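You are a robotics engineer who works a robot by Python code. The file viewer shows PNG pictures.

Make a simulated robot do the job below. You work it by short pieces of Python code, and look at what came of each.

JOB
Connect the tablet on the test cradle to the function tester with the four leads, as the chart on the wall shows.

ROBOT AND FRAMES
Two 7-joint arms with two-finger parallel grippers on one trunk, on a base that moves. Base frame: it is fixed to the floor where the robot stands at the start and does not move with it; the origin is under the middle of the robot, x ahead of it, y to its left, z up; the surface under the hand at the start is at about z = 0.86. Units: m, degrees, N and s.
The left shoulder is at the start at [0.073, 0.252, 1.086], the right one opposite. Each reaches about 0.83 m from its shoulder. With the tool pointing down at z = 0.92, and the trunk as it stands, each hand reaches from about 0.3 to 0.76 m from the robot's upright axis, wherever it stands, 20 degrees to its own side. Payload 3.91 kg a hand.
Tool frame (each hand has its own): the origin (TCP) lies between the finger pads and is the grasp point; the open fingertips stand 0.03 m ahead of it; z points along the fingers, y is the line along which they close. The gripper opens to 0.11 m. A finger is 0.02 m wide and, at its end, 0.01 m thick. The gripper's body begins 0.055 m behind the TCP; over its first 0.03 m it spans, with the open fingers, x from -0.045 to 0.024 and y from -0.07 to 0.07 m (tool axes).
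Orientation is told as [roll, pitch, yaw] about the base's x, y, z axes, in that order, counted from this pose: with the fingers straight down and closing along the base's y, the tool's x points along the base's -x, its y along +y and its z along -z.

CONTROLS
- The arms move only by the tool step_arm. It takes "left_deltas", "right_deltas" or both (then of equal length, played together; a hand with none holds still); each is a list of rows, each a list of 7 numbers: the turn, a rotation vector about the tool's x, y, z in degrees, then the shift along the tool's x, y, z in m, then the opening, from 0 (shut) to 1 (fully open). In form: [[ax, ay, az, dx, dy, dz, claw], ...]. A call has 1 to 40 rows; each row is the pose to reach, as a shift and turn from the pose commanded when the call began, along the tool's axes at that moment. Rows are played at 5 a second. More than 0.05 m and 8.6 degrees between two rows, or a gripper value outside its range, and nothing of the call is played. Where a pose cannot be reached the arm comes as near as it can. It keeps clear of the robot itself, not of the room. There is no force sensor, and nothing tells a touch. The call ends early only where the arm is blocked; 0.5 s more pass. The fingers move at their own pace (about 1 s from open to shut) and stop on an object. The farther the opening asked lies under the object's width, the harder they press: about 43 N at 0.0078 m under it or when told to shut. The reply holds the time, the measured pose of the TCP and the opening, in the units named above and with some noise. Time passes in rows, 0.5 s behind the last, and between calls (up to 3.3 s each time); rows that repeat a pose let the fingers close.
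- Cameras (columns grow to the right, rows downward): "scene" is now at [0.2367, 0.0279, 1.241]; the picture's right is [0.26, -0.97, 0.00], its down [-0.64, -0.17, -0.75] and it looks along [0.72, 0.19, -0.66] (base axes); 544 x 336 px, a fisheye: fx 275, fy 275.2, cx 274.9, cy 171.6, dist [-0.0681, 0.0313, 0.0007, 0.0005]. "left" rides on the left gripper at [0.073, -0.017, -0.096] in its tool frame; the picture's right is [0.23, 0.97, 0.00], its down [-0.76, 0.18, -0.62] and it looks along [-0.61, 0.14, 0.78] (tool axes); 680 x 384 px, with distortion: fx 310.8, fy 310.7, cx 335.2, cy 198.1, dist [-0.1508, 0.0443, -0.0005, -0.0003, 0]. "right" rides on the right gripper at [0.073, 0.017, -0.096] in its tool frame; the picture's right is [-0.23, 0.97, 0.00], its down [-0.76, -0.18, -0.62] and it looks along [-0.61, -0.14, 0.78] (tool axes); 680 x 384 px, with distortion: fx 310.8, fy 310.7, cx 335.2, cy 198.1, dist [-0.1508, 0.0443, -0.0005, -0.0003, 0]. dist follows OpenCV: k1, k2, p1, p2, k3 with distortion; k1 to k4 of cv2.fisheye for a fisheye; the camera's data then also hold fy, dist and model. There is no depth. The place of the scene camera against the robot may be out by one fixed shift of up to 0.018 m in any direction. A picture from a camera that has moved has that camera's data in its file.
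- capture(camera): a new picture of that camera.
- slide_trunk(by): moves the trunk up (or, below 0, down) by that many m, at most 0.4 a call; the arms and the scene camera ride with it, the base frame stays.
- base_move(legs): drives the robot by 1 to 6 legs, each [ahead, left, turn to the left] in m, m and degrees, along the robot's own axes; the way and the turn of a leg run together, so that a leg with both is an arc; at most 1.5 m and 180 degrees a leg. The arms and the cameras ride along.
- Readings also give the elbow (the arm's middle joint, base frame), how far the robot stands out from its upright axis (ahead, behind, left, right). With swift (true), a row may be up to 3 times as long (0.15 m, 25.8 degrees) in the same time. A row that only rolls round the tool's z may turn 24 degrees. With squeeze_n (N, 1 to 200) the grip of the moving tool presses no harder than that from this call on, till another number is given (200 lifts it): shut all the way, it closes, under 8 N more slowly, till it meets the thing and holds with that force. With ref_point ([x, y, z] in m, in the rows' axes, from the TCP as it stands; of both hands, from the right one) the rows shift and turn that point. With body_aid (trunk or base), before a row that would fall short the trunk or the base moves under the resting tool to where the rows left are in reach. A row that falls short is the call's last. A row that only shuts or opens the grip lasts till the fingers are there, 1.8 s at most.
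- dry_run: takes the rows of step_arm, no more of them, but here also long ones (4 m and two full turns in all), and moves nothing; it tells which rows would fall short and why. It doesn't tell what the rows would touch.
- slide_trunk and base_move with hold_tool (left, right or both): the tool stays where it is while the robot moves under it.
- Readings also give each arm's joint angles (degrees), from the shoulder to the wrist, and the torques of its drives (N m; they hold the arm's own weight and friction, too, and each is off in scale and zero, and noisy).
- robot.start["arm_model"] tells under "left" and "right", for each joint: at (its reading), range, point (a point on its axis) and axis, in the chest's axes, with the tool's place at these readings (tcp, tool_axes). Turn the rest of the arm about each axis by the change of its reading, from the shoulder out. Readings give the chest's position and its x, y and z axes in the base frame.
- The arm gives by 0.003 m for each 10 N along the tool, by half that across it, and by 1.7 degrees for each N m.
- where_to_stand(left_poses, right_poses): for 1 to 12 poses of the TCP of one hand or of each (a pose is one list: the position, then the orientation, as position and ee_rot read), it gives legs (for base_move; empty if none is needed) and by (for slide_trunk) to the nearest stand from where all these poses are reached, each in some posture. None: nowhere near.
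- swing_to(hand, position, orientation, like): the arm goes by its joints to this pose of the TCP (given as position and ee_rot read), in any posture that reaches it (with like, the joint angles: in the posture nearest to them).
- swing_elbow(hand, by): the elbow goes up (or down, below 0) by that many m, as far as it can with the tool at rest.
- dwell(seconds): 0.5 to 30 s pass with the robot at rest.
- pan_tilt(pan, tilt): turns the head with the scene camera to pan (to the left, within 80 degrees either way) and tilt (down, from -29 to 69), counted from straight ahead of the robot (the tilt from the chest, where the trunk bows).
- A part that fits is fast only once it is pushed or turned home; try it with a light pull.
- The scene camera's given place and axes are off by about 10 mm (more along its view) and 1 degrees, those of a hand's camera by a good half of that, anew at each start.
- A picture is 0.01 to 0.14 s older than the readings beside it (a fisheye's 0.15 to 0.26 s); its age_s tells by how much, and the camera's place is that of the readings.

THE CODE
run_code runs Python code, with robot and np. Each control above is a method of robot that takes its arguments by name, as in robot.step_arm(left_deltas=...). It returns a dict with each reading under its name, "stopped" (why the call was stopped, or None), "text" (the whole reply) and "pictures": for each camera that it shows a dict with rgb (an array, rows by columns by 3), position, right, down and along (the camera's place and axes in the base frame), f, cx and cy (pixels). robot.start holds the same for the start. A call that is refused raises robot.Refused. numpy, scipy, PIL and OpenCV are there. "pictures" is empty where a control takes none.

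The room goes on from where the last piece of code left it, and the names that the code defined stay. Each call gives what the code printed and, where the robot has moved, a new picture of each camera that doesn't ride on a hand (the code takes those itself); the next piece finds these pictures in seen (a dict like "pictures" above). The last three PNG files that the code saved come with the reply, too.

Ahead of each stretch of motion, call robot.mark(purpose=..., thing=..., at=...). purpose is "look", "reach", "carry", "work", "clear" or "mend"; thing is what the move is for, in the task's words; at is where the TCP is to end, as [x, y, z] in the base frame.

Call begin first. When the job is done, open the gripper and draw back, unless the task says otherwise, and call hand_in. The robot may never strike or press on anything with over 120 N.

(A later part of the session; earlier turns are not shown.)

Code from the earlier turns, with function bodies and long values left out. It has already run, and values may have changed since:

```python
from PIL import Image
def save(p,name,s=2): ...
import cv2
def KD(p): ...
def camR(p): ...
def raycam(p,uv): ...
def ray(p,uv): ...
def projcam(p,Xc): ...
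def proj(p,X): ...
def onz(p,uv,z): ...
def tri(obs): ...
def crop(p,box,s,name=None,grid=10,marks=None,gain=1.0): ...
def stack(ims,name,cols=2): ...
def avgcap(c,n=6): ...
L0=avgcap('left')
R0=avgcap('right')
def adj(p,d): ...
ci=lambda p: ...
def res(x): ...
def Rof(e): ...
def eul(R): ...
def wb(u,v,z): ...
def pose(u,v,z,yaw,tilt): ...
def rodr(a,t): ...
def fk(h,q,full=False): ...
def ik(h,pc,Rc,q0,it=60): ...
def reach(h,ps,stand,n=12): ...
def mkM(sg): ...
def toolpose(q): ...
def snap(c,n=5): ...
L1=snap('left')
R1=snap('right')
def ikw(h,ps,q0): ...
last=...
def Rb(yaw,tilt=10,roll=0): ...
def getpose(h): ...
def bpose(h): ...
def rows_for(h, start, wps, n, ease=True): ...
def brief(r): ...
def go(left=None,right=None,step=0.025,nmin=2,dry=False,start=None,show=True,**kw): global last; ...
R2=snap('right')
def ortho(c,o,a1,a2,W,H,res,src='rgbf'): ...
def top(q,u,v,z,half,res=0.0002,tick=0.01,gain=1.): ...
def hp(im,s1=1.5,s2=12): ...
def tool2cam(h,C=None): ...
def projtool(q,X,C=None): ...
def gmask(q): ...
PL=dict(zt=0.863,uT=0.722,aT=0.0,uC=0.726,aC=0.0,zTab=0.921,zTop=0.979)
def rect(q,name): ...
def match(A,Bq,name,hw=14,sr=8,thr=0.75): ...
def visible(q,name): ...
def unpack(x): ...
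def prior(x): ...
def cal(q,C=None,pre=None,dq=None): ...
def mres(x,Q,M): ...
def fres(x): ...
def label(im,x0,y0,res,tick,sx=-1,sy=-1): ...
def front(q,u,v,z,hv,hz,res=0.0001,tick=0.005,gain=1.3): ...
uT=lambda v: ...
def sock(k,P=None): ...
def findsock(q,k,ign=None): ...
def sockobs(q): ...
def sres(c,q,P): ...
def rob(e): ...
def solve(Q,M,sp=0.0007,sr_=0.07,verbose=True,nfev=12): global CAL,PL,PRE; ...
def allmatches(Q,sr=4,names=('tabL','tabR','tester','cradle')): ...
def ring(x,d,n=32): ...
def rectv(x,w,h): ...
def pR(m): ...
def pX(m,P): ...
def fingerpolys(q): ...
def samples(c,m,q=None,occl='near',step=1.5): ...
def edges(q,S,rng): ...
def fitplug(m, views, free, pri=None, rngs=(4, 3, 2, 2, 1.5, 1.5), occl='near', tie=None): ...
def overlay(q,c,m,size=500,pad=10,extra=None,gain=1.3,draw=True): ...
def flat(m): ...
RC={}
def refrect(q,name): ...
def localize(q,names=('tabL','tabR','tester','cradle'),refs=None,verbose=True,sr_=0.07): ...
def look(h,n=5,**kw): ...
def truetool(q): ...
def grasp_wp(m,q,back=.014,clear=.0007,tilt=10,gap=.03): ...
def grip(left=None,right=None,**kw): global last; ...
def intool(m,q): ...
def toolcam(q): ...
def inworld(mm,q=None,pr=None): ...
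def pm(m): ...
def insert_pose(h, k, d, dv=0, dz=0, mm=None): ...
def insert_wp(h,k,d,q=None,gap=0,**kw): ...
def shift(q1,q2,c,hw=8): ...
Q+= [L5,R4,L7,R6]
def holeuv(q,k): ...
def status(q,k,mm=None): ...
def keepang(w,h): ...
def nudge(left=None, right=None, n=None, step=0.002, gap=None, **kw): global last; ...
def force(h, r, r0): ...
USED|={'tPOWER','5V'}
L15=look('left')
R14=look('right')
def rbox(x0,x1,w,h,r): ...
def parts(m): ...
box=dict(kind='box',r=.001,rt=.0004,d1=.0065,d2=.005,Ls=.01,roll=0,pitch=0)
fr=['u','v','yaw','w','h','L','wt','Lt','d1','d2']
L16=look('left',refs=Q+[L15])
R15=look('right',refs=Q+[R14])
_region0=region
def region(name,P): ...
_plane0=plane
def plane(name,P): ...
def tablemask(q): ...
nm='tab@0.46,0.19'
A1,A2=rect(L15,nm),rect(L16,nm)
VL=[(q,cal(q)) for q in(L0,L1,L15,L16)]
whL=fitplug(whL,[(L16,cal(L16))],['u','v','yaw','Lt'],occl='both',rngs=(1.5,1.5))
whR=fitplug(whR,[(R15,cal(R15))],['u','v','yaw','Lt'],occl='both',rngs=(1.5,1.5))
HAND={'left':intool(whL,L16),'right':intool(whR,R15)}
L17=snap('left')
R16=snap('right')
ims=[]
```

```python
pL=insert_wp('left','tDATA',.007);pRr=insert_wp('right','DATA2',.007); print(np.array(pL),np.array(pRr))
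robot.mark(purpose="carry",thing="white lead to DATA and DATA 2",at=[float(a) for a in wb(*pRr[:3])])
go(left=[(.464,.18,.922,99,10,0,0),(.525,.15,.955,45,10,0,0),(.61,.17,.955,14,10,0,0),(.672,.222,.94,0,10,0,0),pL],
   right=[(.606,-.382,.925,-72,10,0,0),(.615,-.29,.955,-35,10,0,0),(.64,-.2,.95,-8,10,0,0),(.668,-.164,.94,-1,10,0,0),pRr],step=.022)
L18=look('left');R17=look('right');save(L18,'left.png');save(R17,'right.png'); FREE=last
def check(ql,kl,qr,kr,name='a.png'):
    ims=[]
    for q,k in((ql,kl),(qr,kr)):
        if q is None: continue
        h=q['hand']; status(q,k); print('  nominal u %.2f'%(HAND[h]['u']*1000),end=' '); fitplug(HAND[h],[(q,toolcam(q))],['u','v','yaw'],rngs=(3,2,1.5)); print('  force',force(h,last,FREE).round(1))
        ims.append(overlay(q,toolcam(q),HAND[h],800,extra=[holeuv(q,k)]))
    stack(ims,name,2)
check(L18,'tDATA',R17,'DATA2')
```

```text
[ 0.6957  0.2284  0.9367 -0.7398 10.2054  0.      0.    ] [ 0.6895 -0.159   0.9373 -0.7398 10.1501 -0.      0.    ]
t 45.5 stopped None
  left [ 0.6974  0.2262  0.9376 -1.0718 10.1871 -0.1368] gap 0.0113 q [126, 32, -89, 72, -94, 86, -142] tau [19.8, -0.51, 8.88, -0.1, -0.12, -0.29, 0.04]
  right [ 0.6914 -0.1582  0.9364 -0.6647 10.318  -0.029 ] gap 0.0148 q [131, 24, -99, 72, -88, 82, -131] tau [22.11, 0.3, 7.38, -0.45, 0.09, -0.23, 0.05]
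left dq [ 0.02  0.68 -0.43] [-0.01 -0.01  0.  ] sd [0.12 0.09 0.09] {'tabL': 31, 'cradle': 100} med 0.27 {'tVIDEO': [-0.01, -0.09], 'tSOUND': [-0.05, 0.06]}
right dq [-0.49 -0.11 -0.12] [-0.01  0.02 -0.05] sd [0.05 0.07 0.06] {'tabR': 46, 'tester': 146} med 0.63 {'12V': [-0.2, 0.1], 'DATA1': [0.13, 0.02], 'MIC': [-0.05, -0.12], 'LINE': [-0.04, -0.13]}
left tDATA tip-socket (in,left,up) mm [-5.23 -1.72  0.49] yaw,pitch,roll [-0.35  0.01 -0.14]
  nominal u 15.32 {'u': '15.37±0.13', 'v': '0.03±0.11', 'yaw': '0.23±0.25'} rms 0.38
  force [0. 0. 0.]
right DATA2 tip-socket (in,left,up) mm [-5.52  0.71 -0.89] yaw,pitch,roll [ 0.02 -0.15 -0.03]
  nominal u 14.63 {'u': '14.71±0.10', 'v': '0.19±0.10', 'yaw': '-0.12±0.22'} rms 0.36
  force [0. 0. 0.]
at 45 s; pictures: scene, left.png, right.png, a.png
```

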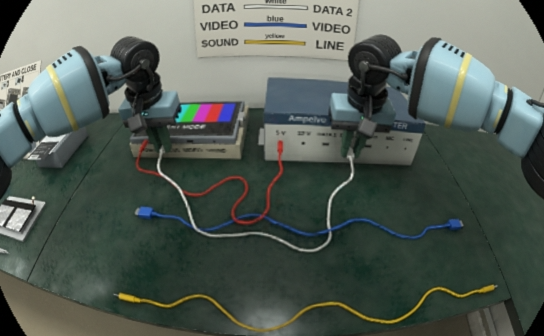

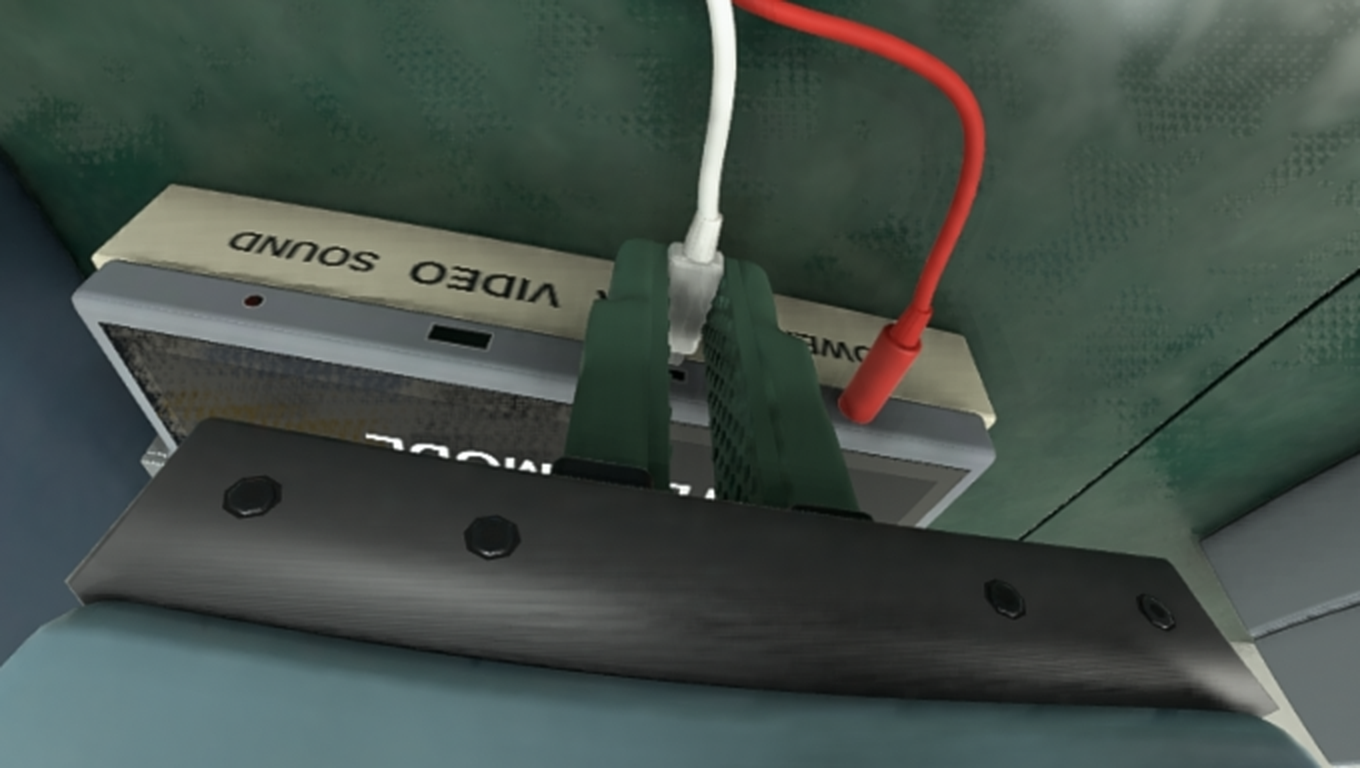

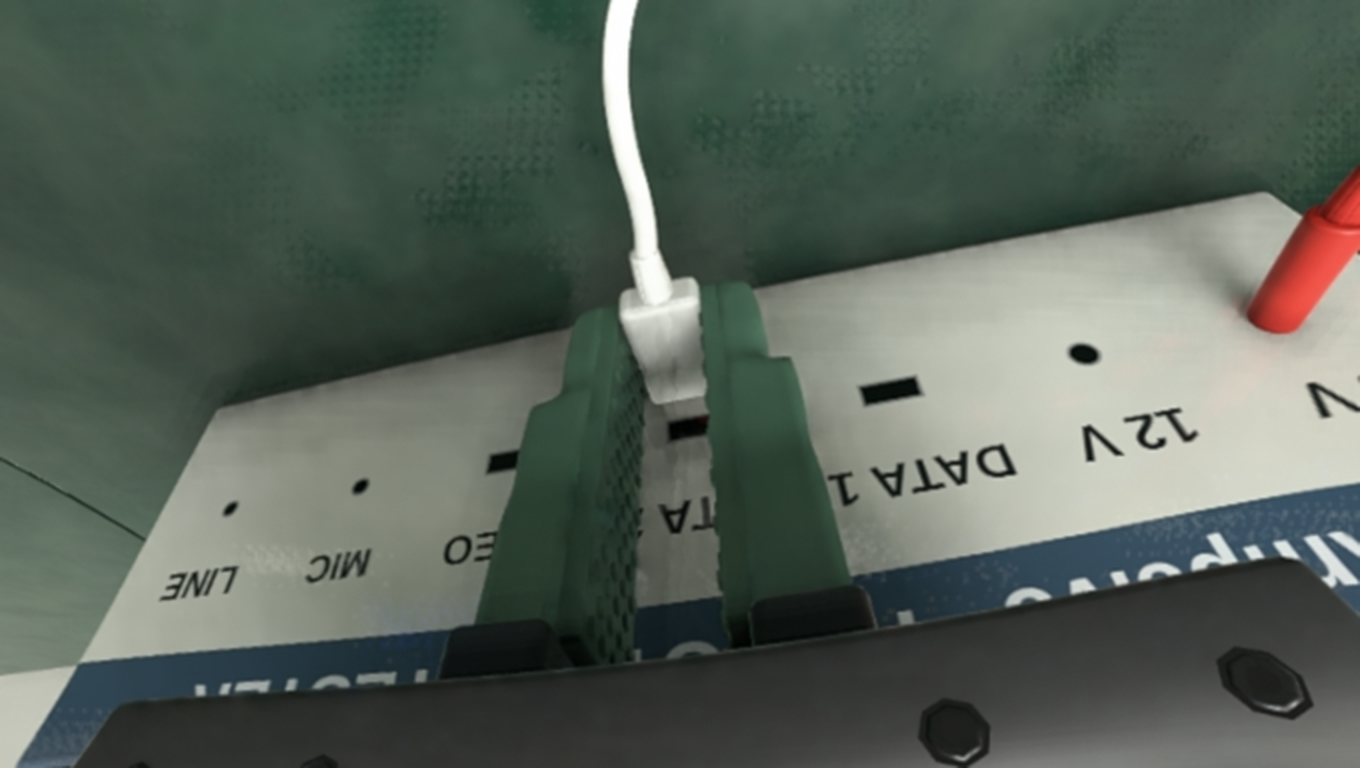

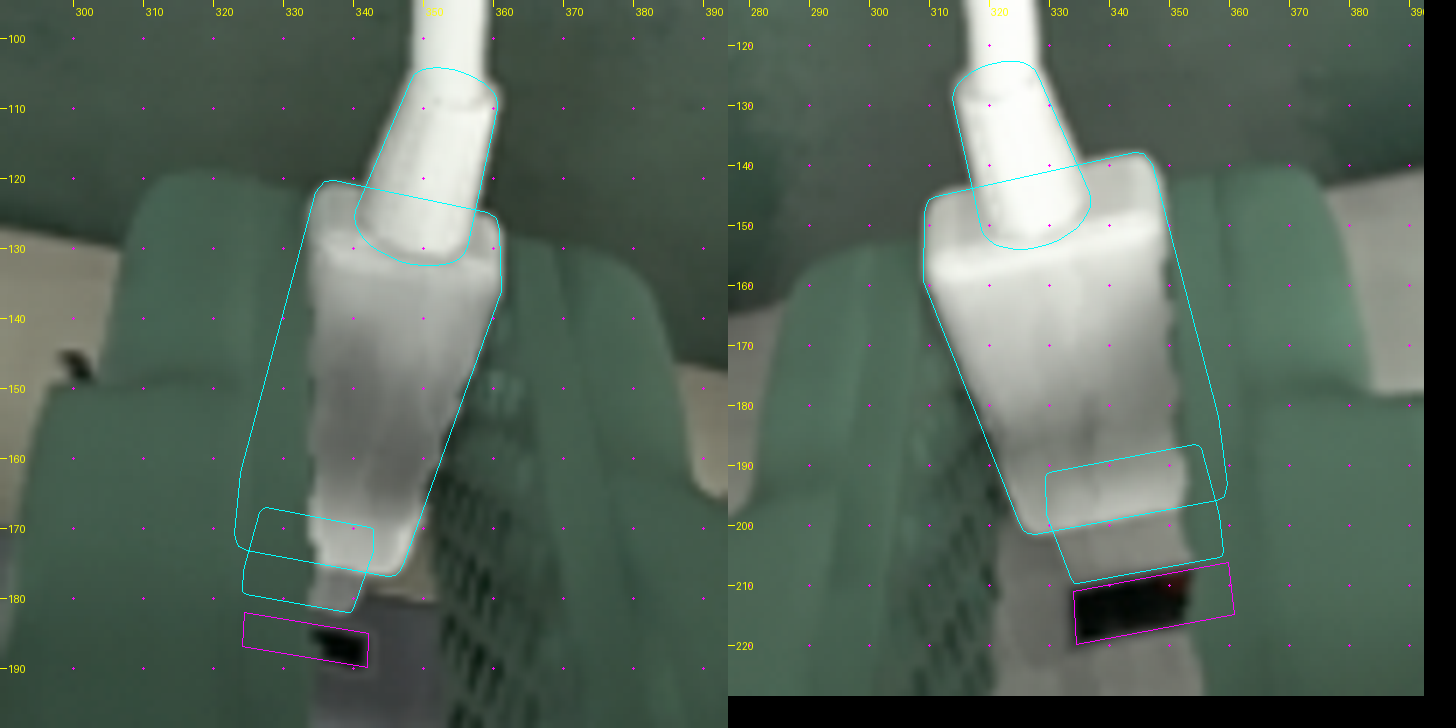

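```python
import io,contextlib
def err(q,k):
    with contextlib.redirect_stdout(io.StringIO()): return status(q,k)
HAND['right']['v']=.00015
robot.mark(purpose="work",thing="white plugs into DATA and DATA 2",at=[float(a) for a in wb(*insert_wp('right','DATA2',-.009,R17)[:3])])
nudge(left=np.array([-.0015,0,-.0002])-err(L18,'tDATA'),right=np.array([-.0015,0,-.0002])-err(R17,'DATA2'))
L19=look('left');R18=look('right'); FREE=last; check(L19,'tDATA',R18,'DATA2')
```

```text
t 46.5 stopped None
  left [ 0.7022  0.2293  0.9374 -1.0618 10.2129 -0.1725] gap 0.0113 q [125, 32, -89, 70, -94, 86, -143] tau [19.81, -0.24, 7.85, -0.26, -0.3, -0.27, 0.11]
  right [ 0.6958 -0.1602  0.9383 -0.7506 10.2459 -0.0598] gap 0.0148 q [131, 24, -98, 70, -88, 82, -132] tau [22.02, -0.42, 7.0, -0.32, -0.01, -0.22, 0.08]
left dq [-1.07 -0.52 -0.79] [-0.03 -0.01 -0.07] sd [0.12 0.09 0.09] {'tabL': 31, 'cradle': 100} med 0.25 {'tVIDEO': [0.16, -0.04], 'tSOUND': [-0.06, -0.02]}
right dq [-1.42  0.69 -0.57] [ 0.    0.02 -0.02] sd [0.05 0.06 0.05] {'tabR': 52, 'tester': 148} med 0.57 {'12V': [-0.15, 0.09], 'DATA1': [0.04, 0.03], 'MIC': [-0.07, -0.09], 'LINE': [0.01, -0.1]}
left tDATA tip-socket (in,left,up) mm [-1.57  0.24 -0.03] yaw,pitch,roll [-0.43 -0.02 -0.2 ]
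  nominal u 15.32 {'u': '15.41±0.13', 'v': '-0.00±0.12', 'yaw': '0.17±0.27'} rms 0.39
  force [0. 0. 0.]
right DATA2 tip-socket (in,left,up) mm [-2.04 -0.33  0.52] yaw,pitch,roll [-0.04 -0.07 -0.06]
  nominal u 14.63 {'u': '14.57±0.08', 'v': '0.20±0.10', 'yaw': '-0.09±0.23'} rms 0.29
  force [0. 0. 0.]
at 46 s; pictures: scene, a.png
```

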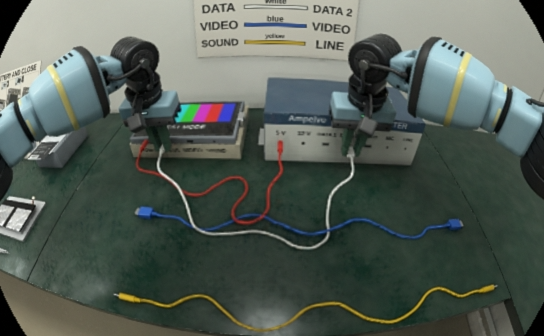

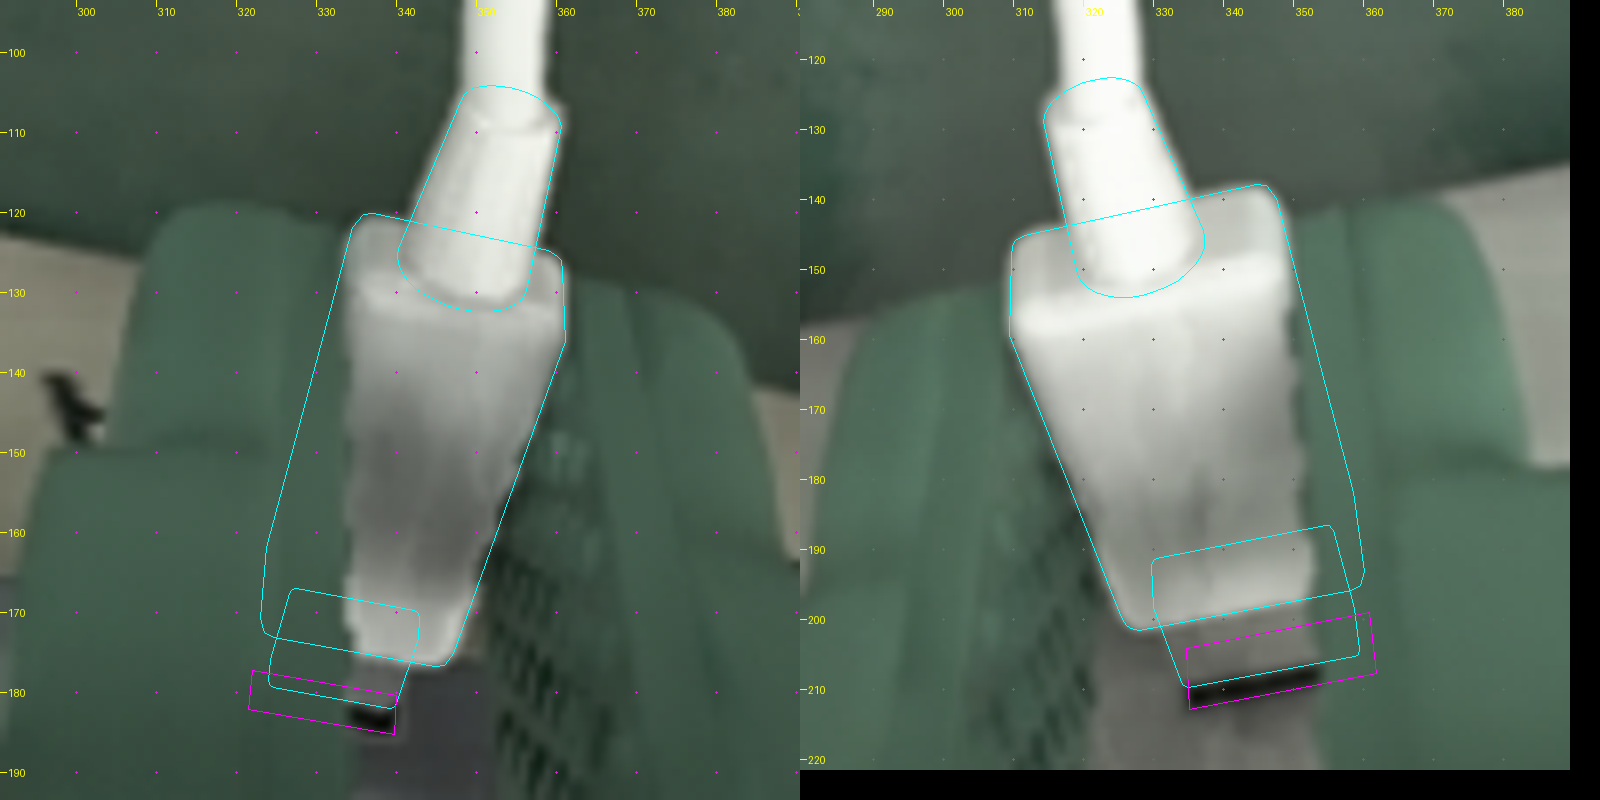

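```python
def feed(q,k,depth,dz=-.0001,gain=.8):
    e=err(q,k); c=(np.array([0,0,dz])-e)*gain; return [[max(-e[0]-.0007,.0003),c[1],c[2]],[depth-e[0],c[1],c[2]]]
nudge(left=feed(L19,'tDATA',.004),right=feed(R18,'DATA2',.004),step=.0015)
L20=look('left');R19=look('right'); check(L20,'tDATA',R19,'DATA2')
```

```text
t 47.8 stopped None
  left [ 0.704   0.2297  0.9368 -1.0807  9.8856 -0.1886] gap 0.0113 q [125, 31, -89, 68, -94, 86, -144] tau [20.13, -1.04, 8.29, -1.4, -0.94, -1.22, 0.05]
  right [ 0.6995 -0.1588  0.9385 -0.7102 10.1604 -0.1101] gap 0.0148 q [131, 22, -98, 68, -88, 82, -133] tau [21.74, 0.44, 7.04, -1.77, -0.54, -1.01, -0.01]
left dq [-0.13 -0.58  0.02] [-0.02 -0.   -0.  ] sd [0.12 0.09 0.1 ] {'tabL': 22, 'cradle': 100} med 0.27 {'tVIDEO': [0.02, -0.07], 'tSOUND': [0.0, 0.08]}
right dq [-1.16 -0.41 -1.26] [ 0.01  0.05 -0.03] sd [0.05 0.06 0.05] {'tabR': 49, 'tester': 150} med 0.62 {'12V': [-0.26, 0.12], 'DATA1': [0.05, 0.06], 'MIC': [-0.07, -0.1], 'LINE': [0.04, -0.12]}
left tDATA tip-socket (in,left,up) mm [0.99 0.55 0.02] yaw,pitch,roll [-0.38  0.32 -0.21]
  nominal u 15.32 {'u': '15.29±0.15', 'v': '0.02±0.12', 'yaw': '0.19±0.27'} rms 0.39
  force [ 5.6 -0.4 -0.7]
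right DATA2 tip-socket (in,left,up) mm [ 1.83  0.01 -0.04] yaw,pitch,roll [-0.02  0.04 -0.1 ]
  nominal u 14.63 {'u': '14.52±0.09', 'v': '0.16±0.09', 'yaw': '-0.16±0.21'} rms 0.29
  force [ 4.9  0.7 -1.5]
at 48 s; pictures: scene, a.png
```

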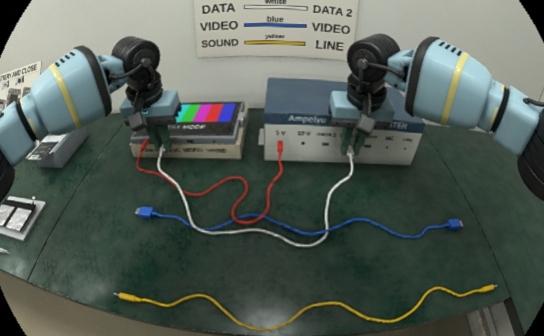

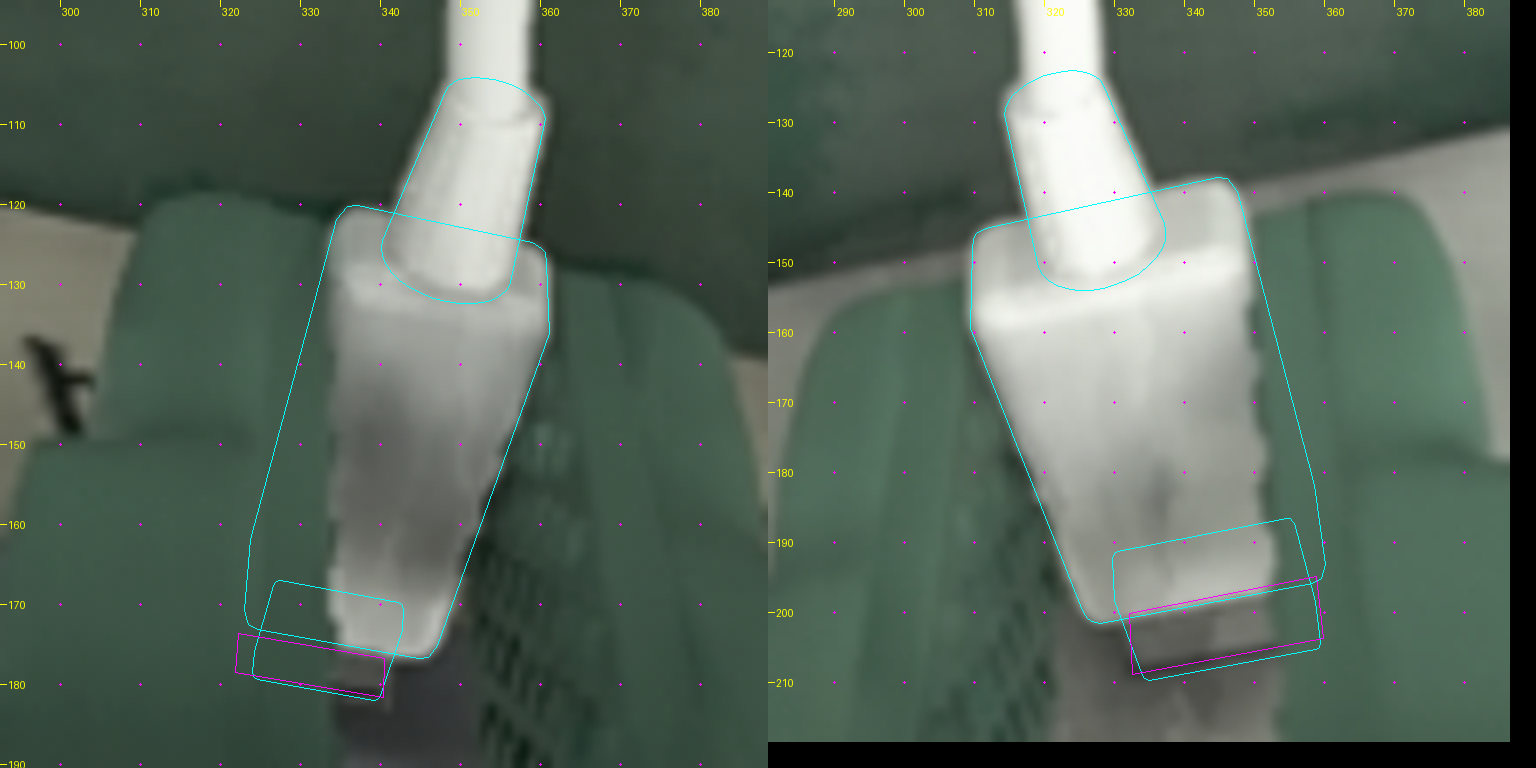

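```python
nudge(left=[[.0005,-.0006,0],[.005,-.0006,0]],right=[[.0005,0,0],[.005,0,0]],step=.0015)
L21=look('left');R20=look('right'); check(L21,'tDATA',R20,'DATA2')
```

```text
t 49.1 stopped None
  left [ 0.708   0.2292  0.9374 -1.1546  9.7134 -0.1269] gap 0.0113 q [125, 30, -89, 66, -93, 86, -145] tau [21.23, -1.15, 8.81, -1.56, -1.23, -1.95, 0.05]
  right [ 0.7007 -0.1595  0.9381 -0.7501  9.6796  0.0073] gap 0.0148 q [130, 22, -98, 67, -87, 82, -134] tau [23.18, 1.03, 7.18, -1.99, -1.74, -2.21, -0.04]
left dq [-0.35 -0.68 -0.36] [ 0.01 -0.    0.01] sd [0.12 0.09 0.1 ] {'tabL': 21, 'cradle': 101} med 0.23 {'tVIDEO': [-0.05, -0.05], 'tSOUND': [-0.01, 0.08]}
right dq [ 0.2   0.53 -0.64] [-0.11  0.01  0.02] sd [0.05 0.06 0.05] {'tabR': 38, 'tester': 150} med 0.62 {'12V': [-0.24, 0.11], 'DATA1': [0.06, 0.04], 'MIC': [-0.05, -0.1], 'LINE': [-0.02, -0.09]}
left tDATA tip-socket (in,left,up) mm [4.67 0.11 0.1 ] yaw,pitch,roll [-0.43  0.49 -0.12]
  nominal u 15.32 {'u': '15.31±0.14', 'v': '-0.03±0.12', 'yaw': '0.06±0.28'} rms 0.34
  force [ 9.  -1.1 -0.1]
right DATA2 tip-socket (in,left,up) mm [ 4.22  0.35 -0.02] yaw,pitch,roll [ 0.01  0.48 -0.1 ]
  nominal u 14.63 {'u': '14.52±0.10', 'v': '0.19±0.10', 'yaw': '-0.09±0.23'} rms 0.30
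  force [12.7  0.9 -1.8]
at 49 s; pictures: scene, a.png
```

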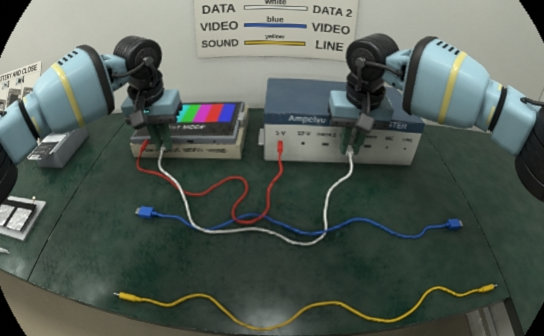

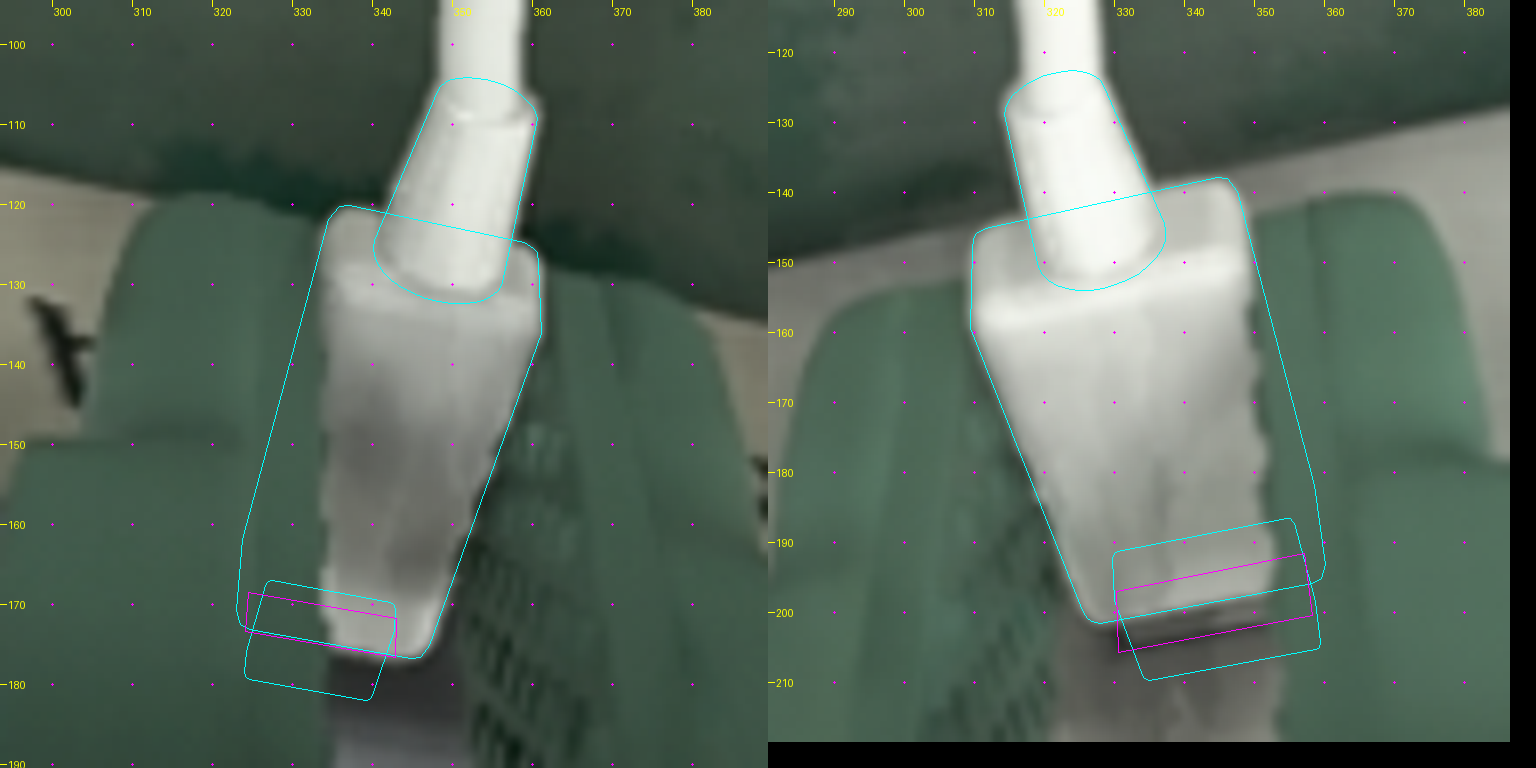

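```python
nudge(left=[.006,0,0],right=[.0065,-.0002,0],step=.0015)
L22=look('left');R21=look('right'); check(L22,'tDATA',R21,'DATA2')
```

```text
t 50.4 stopped None
  left [ 0.7101  0.2289  0.9377 -0.982   8.8916 -0.0607] gap 0.0113 q [125, 29, -89, 64, -93, 87, -146] tau [23.43, -1.1, 9.54, -3.08, -2.3, -3.9, 0.0]
  right [ 0.705  -0.1587  0.9375 -0.6453  9.4434 -0.1256] gap 0.0148 q [130, 21, -98, 64, -87, 82, -136] tau [24.62, 0.16, 7.57, -3.04, -1.89, -2.84, 0.02]
left dq [-0.49 -0.54 -0.46] [-0.01 -0.02 -0.15] sd [0.12 0.09 0.1 ] {'tabL': 23, 'cradle': 100} med 0.21 {'tVIDEO': [0.08, -0.02], 'tSOUND': [-0.03, 0.01]}
right dq [ 0.19 -0.15  0.05] [-0.09 -0.01 -0.01] sd [0.05 0.06 0.05] {'tabR': 37, 'tester': 150} med 0.61 {'12V': [-0.27, 0.13], 'DATA1': [0.03, 0.08], 'MIC': [0.01, -0.1], 'LINE': [-0.0, -0.06]}
left tDATA tip-socket (in,left,up) mm [ 6.24 -0.05 -0.01] yaw,pitch,roll [-0.4   1.3  -0.07]
  nominal u 15.32 {'u': '15.28±0.14', 'v': '-0.03±0.12', 'yaw': '0.06±0.27'} rms 0.34
  force [19.3 -2.  -0.1]
right DATA2 tip-socket (in,left,up) mm [ 8.42  0.45 -0.06] yaw,pitch,roll [ 0.06  0.69 -0.22]
  nominal u 14.63 {'u': '14.67±0.09', 'v': '0.17±0.10', 'yaw': '-0.11±0.23'} rms 0.28
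  force [15.2  1.9 -0.9]
at 50 s; pictures: scene, a.png
```

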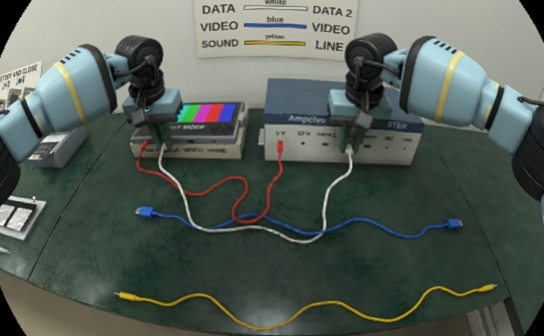

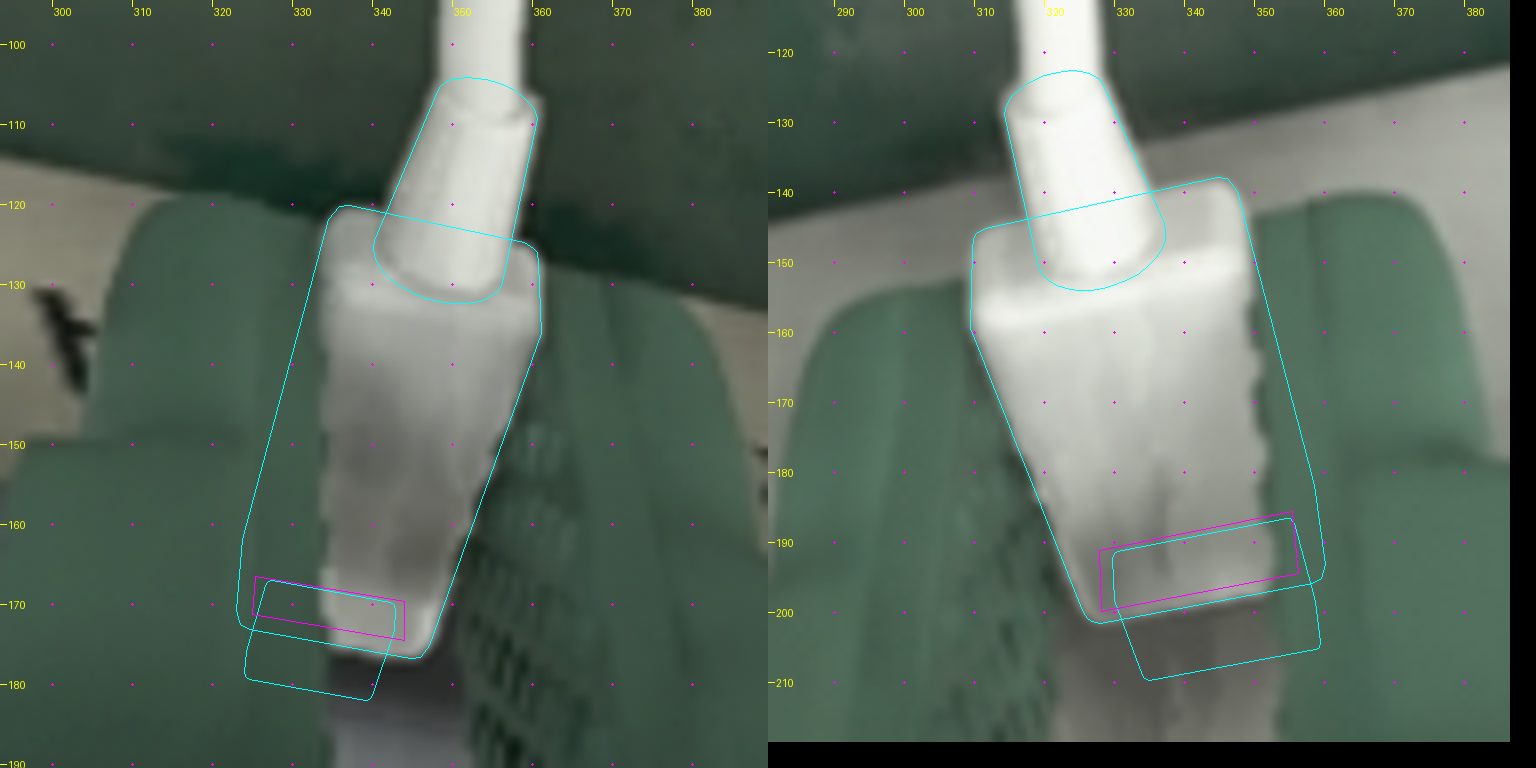

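```python
nudge(left=[.002,0,0],right=[.0035,0,0],step=.0018)
L23=look('left');R22=look('right'); check(L23,'tDATA',R22,'DATA2')
```

```text
t 51.0 stopped None
  left [ 0.7098  0.2296  0.9377 -1.1498  8.6971 -0.0731] gap 0.0113 q [125, 28, -89, 63, -93, 87, -146] tau [23.21, -1.27, 9.46, -3.35, -2.78, -4.79, 0.04]
  right [ 0.7059 -0.1586  0.9381 -0.7234  9.0028 -0.2585] gap 0.0148 q [130, 20, -98, 63, -87, 83, -136] tau [25.98, 1.14, 8.6, -3.33, -3.05, -4.03, -0.04]
left dq [-0.   -1.17 -0.39] [-0.01 -0.01 -0.04] sd [0.11 0.09 0.09] {'tabL': 23, 'cradle': 101} med 0.24 {'tVIDEO': [0.01, -0.04], 'tSOUND': [-0.03, 0.03]}
right dq [-0.34 -0.13 -0.38] [-0.05 -0.    0.04] sd [0.05 0.06 0.05] {'tabR': 37, 'tester': 150} med 0.61 {'12V': [-0.16, 0.09], 'DATA1': [-0.01, 0.08], 'MIC': [-0.02, -0.09], 'LINE': [0.01, -0.05]}
left tDATA tip-socket (in,left,up) mm [ 6.31  0.   -0.03] yaw,pitch,roll [-0.46  1.5  -0.08]
  nominal u 15.32 {'u': '15.28±0.14', 'v': '-0.03±0.12', 'yaw': '0.06±0.28'} rms 0.34
  force [24.4 -2.4 -1.8]
right DATA2 tip-socket (in,left,up) mm [ 8.52  0.48 -0.15] yaw,pitch,roll [ 0.01  1.14 -0.31]
  nominal u 14.63 {'u': '14.64±0.09', 'v': '0.18±0.11', 'yaw': '-0.11±0.24'} rms 0.29
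  force [22.4  1.9  0.4]
at 51 s; pictures: scene, a.png
```

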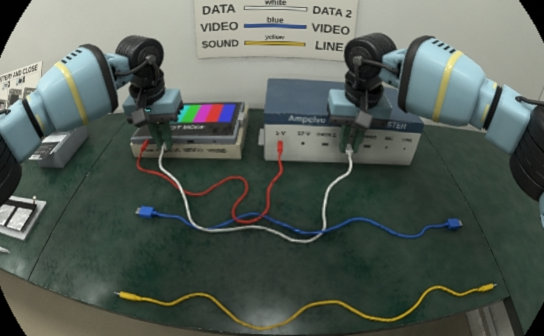

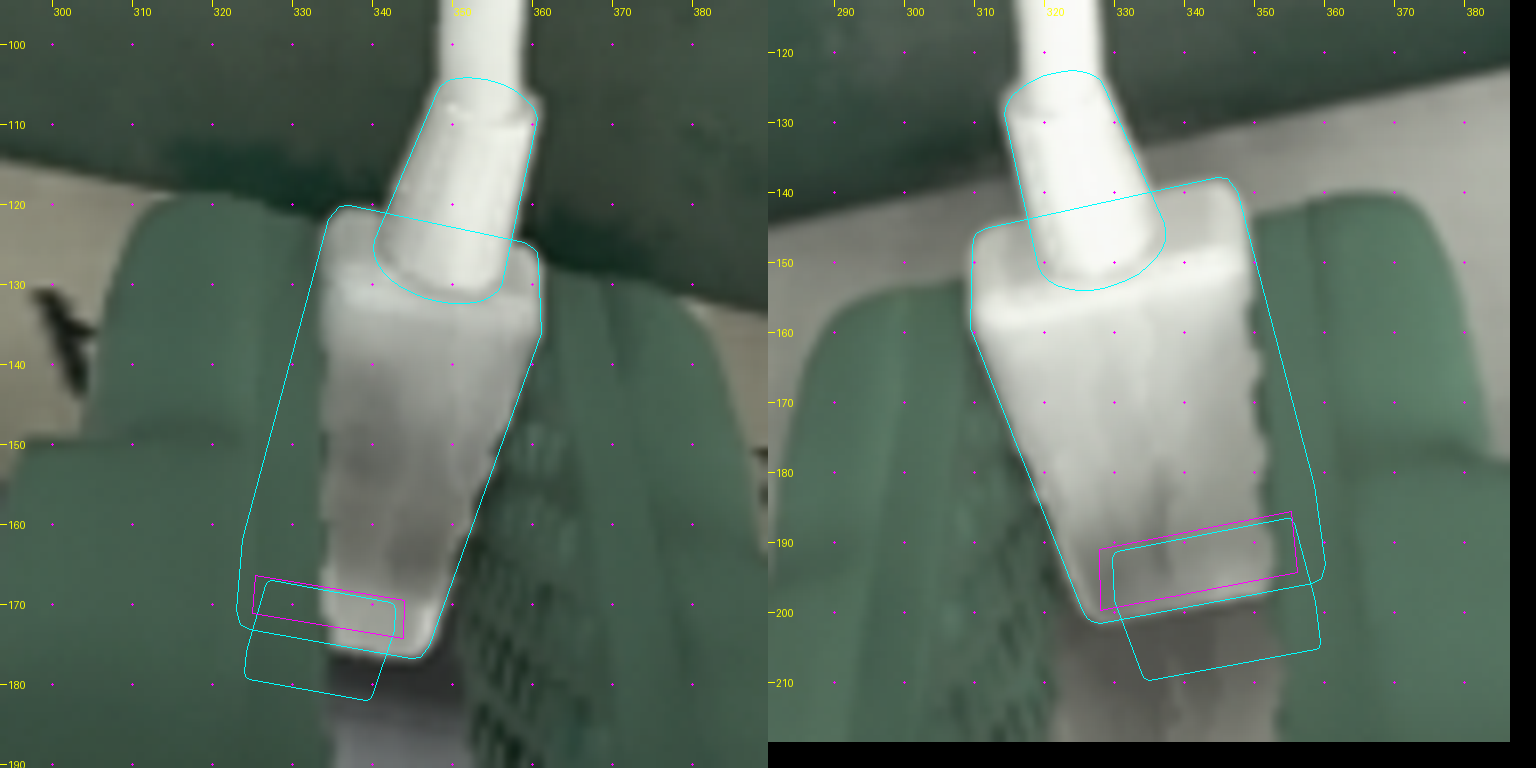

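```python
nudge(left=[-.0127,0,0],right=[-.0128,0,0],step=.003)
L24=look('left');R23=look('right'); check(L24,'tDATA',R23,'DATA2')
bl_=dict(box,w=.020,h=.011,L=.028,wt=.014,ht=.0045,Lt=.0095,u=.565,v=.247,yaw=np.radians(88)); flat(bl_)
br_=dict(box,w=.020,h=.011,L=.028,wt=.014,ht=.0045,Lt=.0095,u=.536,v=-.384,yaw=np.radians(-91)); flat(br_)
VL=[(q,cal(q)) for q in(L0,L1,R1,L15,L16)];VR=[(q,cal(q)) for q in(R0,R1,R2,R14,R15)]
blL=fitplug(bl_,VL,fr,occl='both',tie=flat); blR=fitplug(br_,VR,fr,occl='both',tie=flat)
stack([overlay(q,c,blL,320) for q,c in VL]+[overlay(q,c,blR,320) for q,c in VR],'b.png',5)
```

```text
t 52.2 stopped None
  left [ 0.7093  0.2296  0.9361 -0.9756 10.3607 -0.1258] gap 0.0113 q [125, 31, -89, 68, -94, 86, -144] tau [18.7, -0.51, 7.56, 0.0, 0.0, 0.05, 0.08]
  right [ 0.7042 -0.1586  0.9368 -0.6955 10.7134  0.0116] gap 0.0148 q [130, 22, -98, 68, -88, 81, -134] tau [20.72, 0.38, 6.18, 0.43, 0.77, 0.54, 0.07]
left dq [-0.43 -1.15  0.59] [-0.07  0.01 -0.05] sd [0.12 0.09 0.1 ] {'tabL': 18, 'cradle': 102} med 0.24 {'tVIDEO': [0.07, -0.02], 'tSOUND': [-0.04, 0.09]}
right dq [ 0.48 -0.32  0.15] [-0.05  0.03 -0.02] sd [0.05 0.06 0.05] {'tabR': 36, 'tester': 150} med 0.63 {'12V': [-0.18, 0.09], 'DATA1': [0.0, 0.07], 'MIC': [-0.04, -0.08], 'LINE': [0.03, -0.07]}
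left tDATA tip-socket (in,left,up) mm [ 6.22 -0.01  0.06] yaw,pitch,roll [-0.31 -0.15 -0.19]
  nominal u 15.32 {'u': '15.30±0.14', 'v': '-0.04±0.12', 'yaw': '0.01±0.28'} rms 0.34
  force [-1.8 -0.2 -0.9]
right DATA2 tip-socket (in,left,up) mm [ 8.47  0.45 -0.02] yaw,pitch,roll [ 0.03 -0.54 -0.04]
  nominal u 14.63 {'u': '14.67±0.09', 'v': '0.21±0.10', 'yaw': '-0.05±0.23'} rms 0.27
  force [-4.7 -0.2 -1.3]
{'u': '564.03±0.11', 'v': '246.69±0.29', 'yaw': '87.06±0.18', 'w': '19.60±0.14', 'h': '10.53±0.23', 'L': '27.08±0.31', 'wt': '13.57±0.33', 'Lt': '8.26±0.24', 'd1': '7.03±0.56', 'd2': '5.57±0.24'} rms 0.31
{'u': '535.29±0.06', 'v': '-383.20±0.14', 'yaw': '-91.83±0.13', 'w': '19.32±0.10', 'h': '11.11±0.12', 'L': '27.27±0.15', 'wt': '14.31±0.23', 'Lt': '8.53±0.15', 'd1': '7.23±0.28', 'd2': '5.40±0.18'} rms 0.40
at 52 s; pictures: scene, a.png, b.png
```

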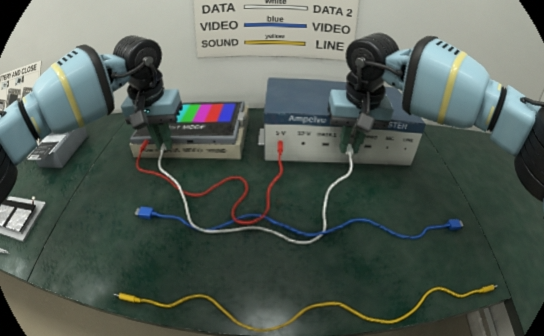

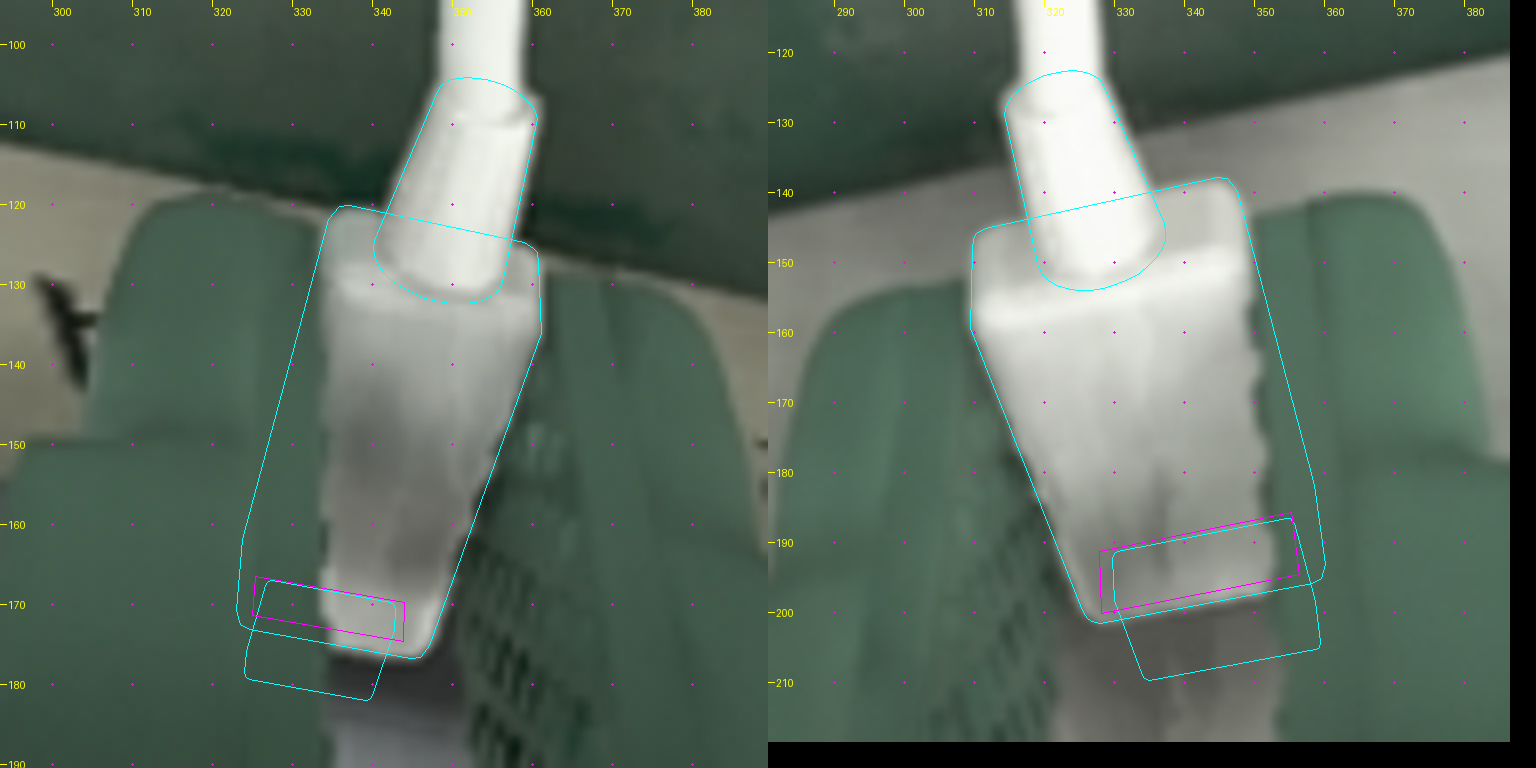

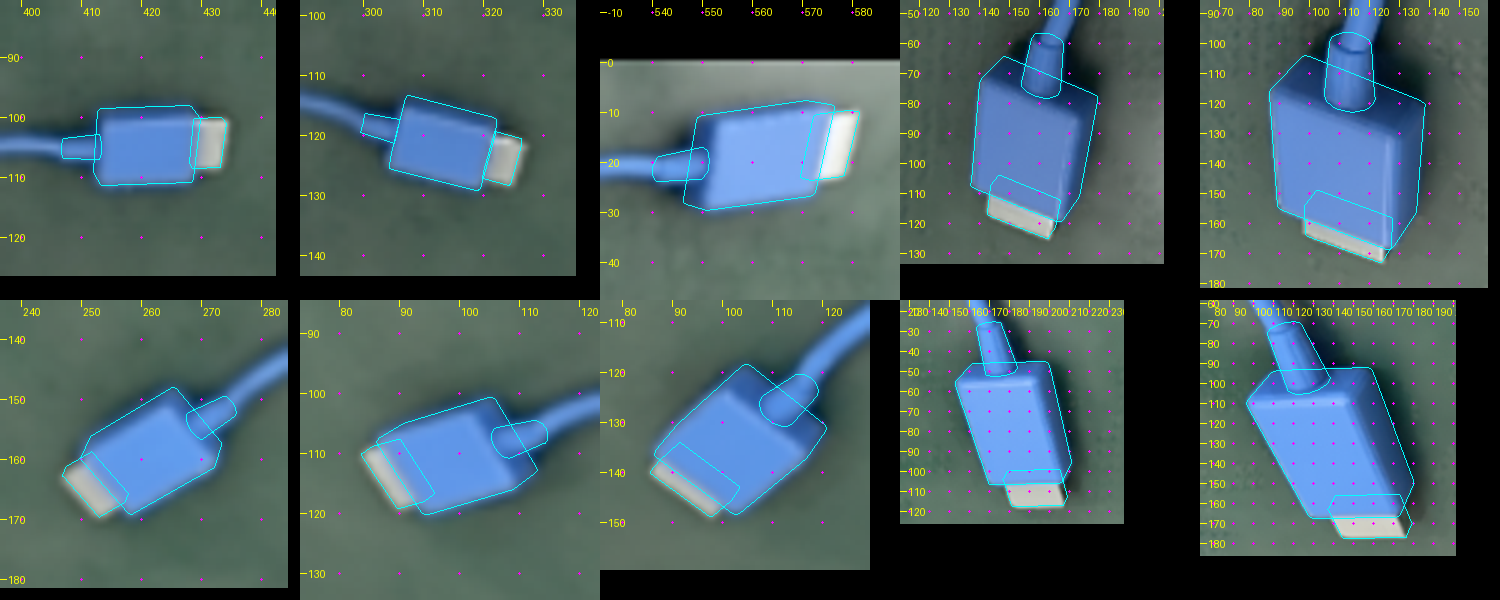

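```python
robot.mark(purpose="clear",thing="white lead",at=[float(a) for a in wb(.695,-.16,.965)])
grip(left=.03,right=.034)
USED|={'tDATA','DATA2'}
La=look('left');Ra=look('right'); ims=[]
def seated(q,k,m):
    X=sock(k); mm=dict(m,u=X[0],v=X[1],z=X[2],yaw=-np.arctan(PL['aT']),pitch=0,roll=0,Lt=.0009,ch=.00001)
    f=fitplug(mm,[(q,cal(q))],['u','v','yaw'],occl='both',rngs=(2,1.5)); print(k,'body front minus panel, mm: %.2f'%((f['u']-X[0])*1000)); return overlay(q,cal(q),mm,600)
stack([seated(La,'tDATA',whL),seated(Ra,'DATA2',whR)],'a.png',2)
bl,br=bpose('left'),bpose('right')
wl=[(bl[0]-.006,bl[1],.962,0,10,0,.03),(.665,.226,.98,18,10,0,.036),(.595,.222,.97,65,10,0,.042),(.563,.222,.94,87,10,0,.044)]
wr=[(br[0]-.006,br[1],.962,-.7,10,0,.034),(.665,-.185,.982,-12,10,0,.038),(.57,-.315,.97,-68,10,0,.042),(.536,-.36,.94,-92,10,0,.044)]
robot.mark(purpose="reach",thing="blue lead, both plugs",at=[float(a) for a in wb(.536,-.364,.891)])
go(left=wl,right=wr,step=.024)
nmL,nmR='tab@0.56,0.23','tab@0.54,-0.33'
L25=look('left',names=('tabL',nmL),refs=Q+[L15,L16]);R24=look('right',names=('tabR',nmR),refs=Q+[R14,R15]);save(L25,'left.png');save(R24,'right.png')
```

```text
t 52.7 stopped None
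  left [ 0.707   0.2291  0.935  -1.0598 10.4395 -0.2624] gap 0.0304 q [125, 31, -89, 68, -94, 86, -144] tau [20.78, -1.36, 8.42, -0.56, -0.11, -0.12, 0.02]
  right [ 0.7019 -0.1586  0.9371 -0.5855 10.3321 -0.0301] gap 0.0338 q [130, 22, -98, 68, -88, 82, -134] tau [21.86, 0.24, 6.87, -1.09, 0.16, -0.09, -0.02]
left dq [ 0.17 -0.27  0.29] [0.02 0.01 0.03] sd [0.13 0.13 0.11] {'tabL': 19, 'cradle': 100} med 0.23 {'tSOUND': [0.01, 0.09]}
right dq [ 0.27 -0.32 -1.08] [-0.01  0.03 -0.06] sd [0.05 0.06 0.05] {'tabR': 38, 'tester': 143} med 0.58 {'12V': [-0.25, 0.12], 'MIC': [-0.04, -0.09], 'LINE': [0.01, -0.11]}
{'u': '729.48±0.10', 'v': '227.91±0.07', 'yaw': '-1.19±0.21'} rms 0.31
tDATA body front minus panel, mm: -0.51
{'u': '724.70±0.08', 'v': '-158.99±0.06', 'yaw': '-0.75±0.16'} rms 0.26
DATA2 body front minus panel, mm: -0.38
t 57.4 stopped None
  left [ 0.5641  0.2214  0.9418 87.0401 10.1053  0.388 ] gap 0.0432 q [127, 40, -90, 100, -90, 101, -34] tau [17.07, -1.04, 9.05, -0.9, -0.14, 0.11, 0.01]
  right [  0.5364  -0.3606   0.938  -92.1692  10.1413  -0.0443] gap 0.0438 q [138, 59, -105, 106, -88, 95, -42] tau [14.78, -2.46, 7.43, -0.5, 0.0, 0.06, 0.06]
left dq [-1.18 -0.36 -0.21] [-0.01 -0.    0.03] sd [0.16 0.17 0.24] {'tabL': 26, 'tab@0.56,0.23': 100} med 0.59 {}
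right dq [0.02 0.15 0.76] [0.02 0.03 0.05] sd [0.13 0.12 0.11] {'tabR': 62, 'tab@0.54,-0.33': 169} med 0.57 {}
at 57 s; pictures: scene, a.png, left.png, right.png
```

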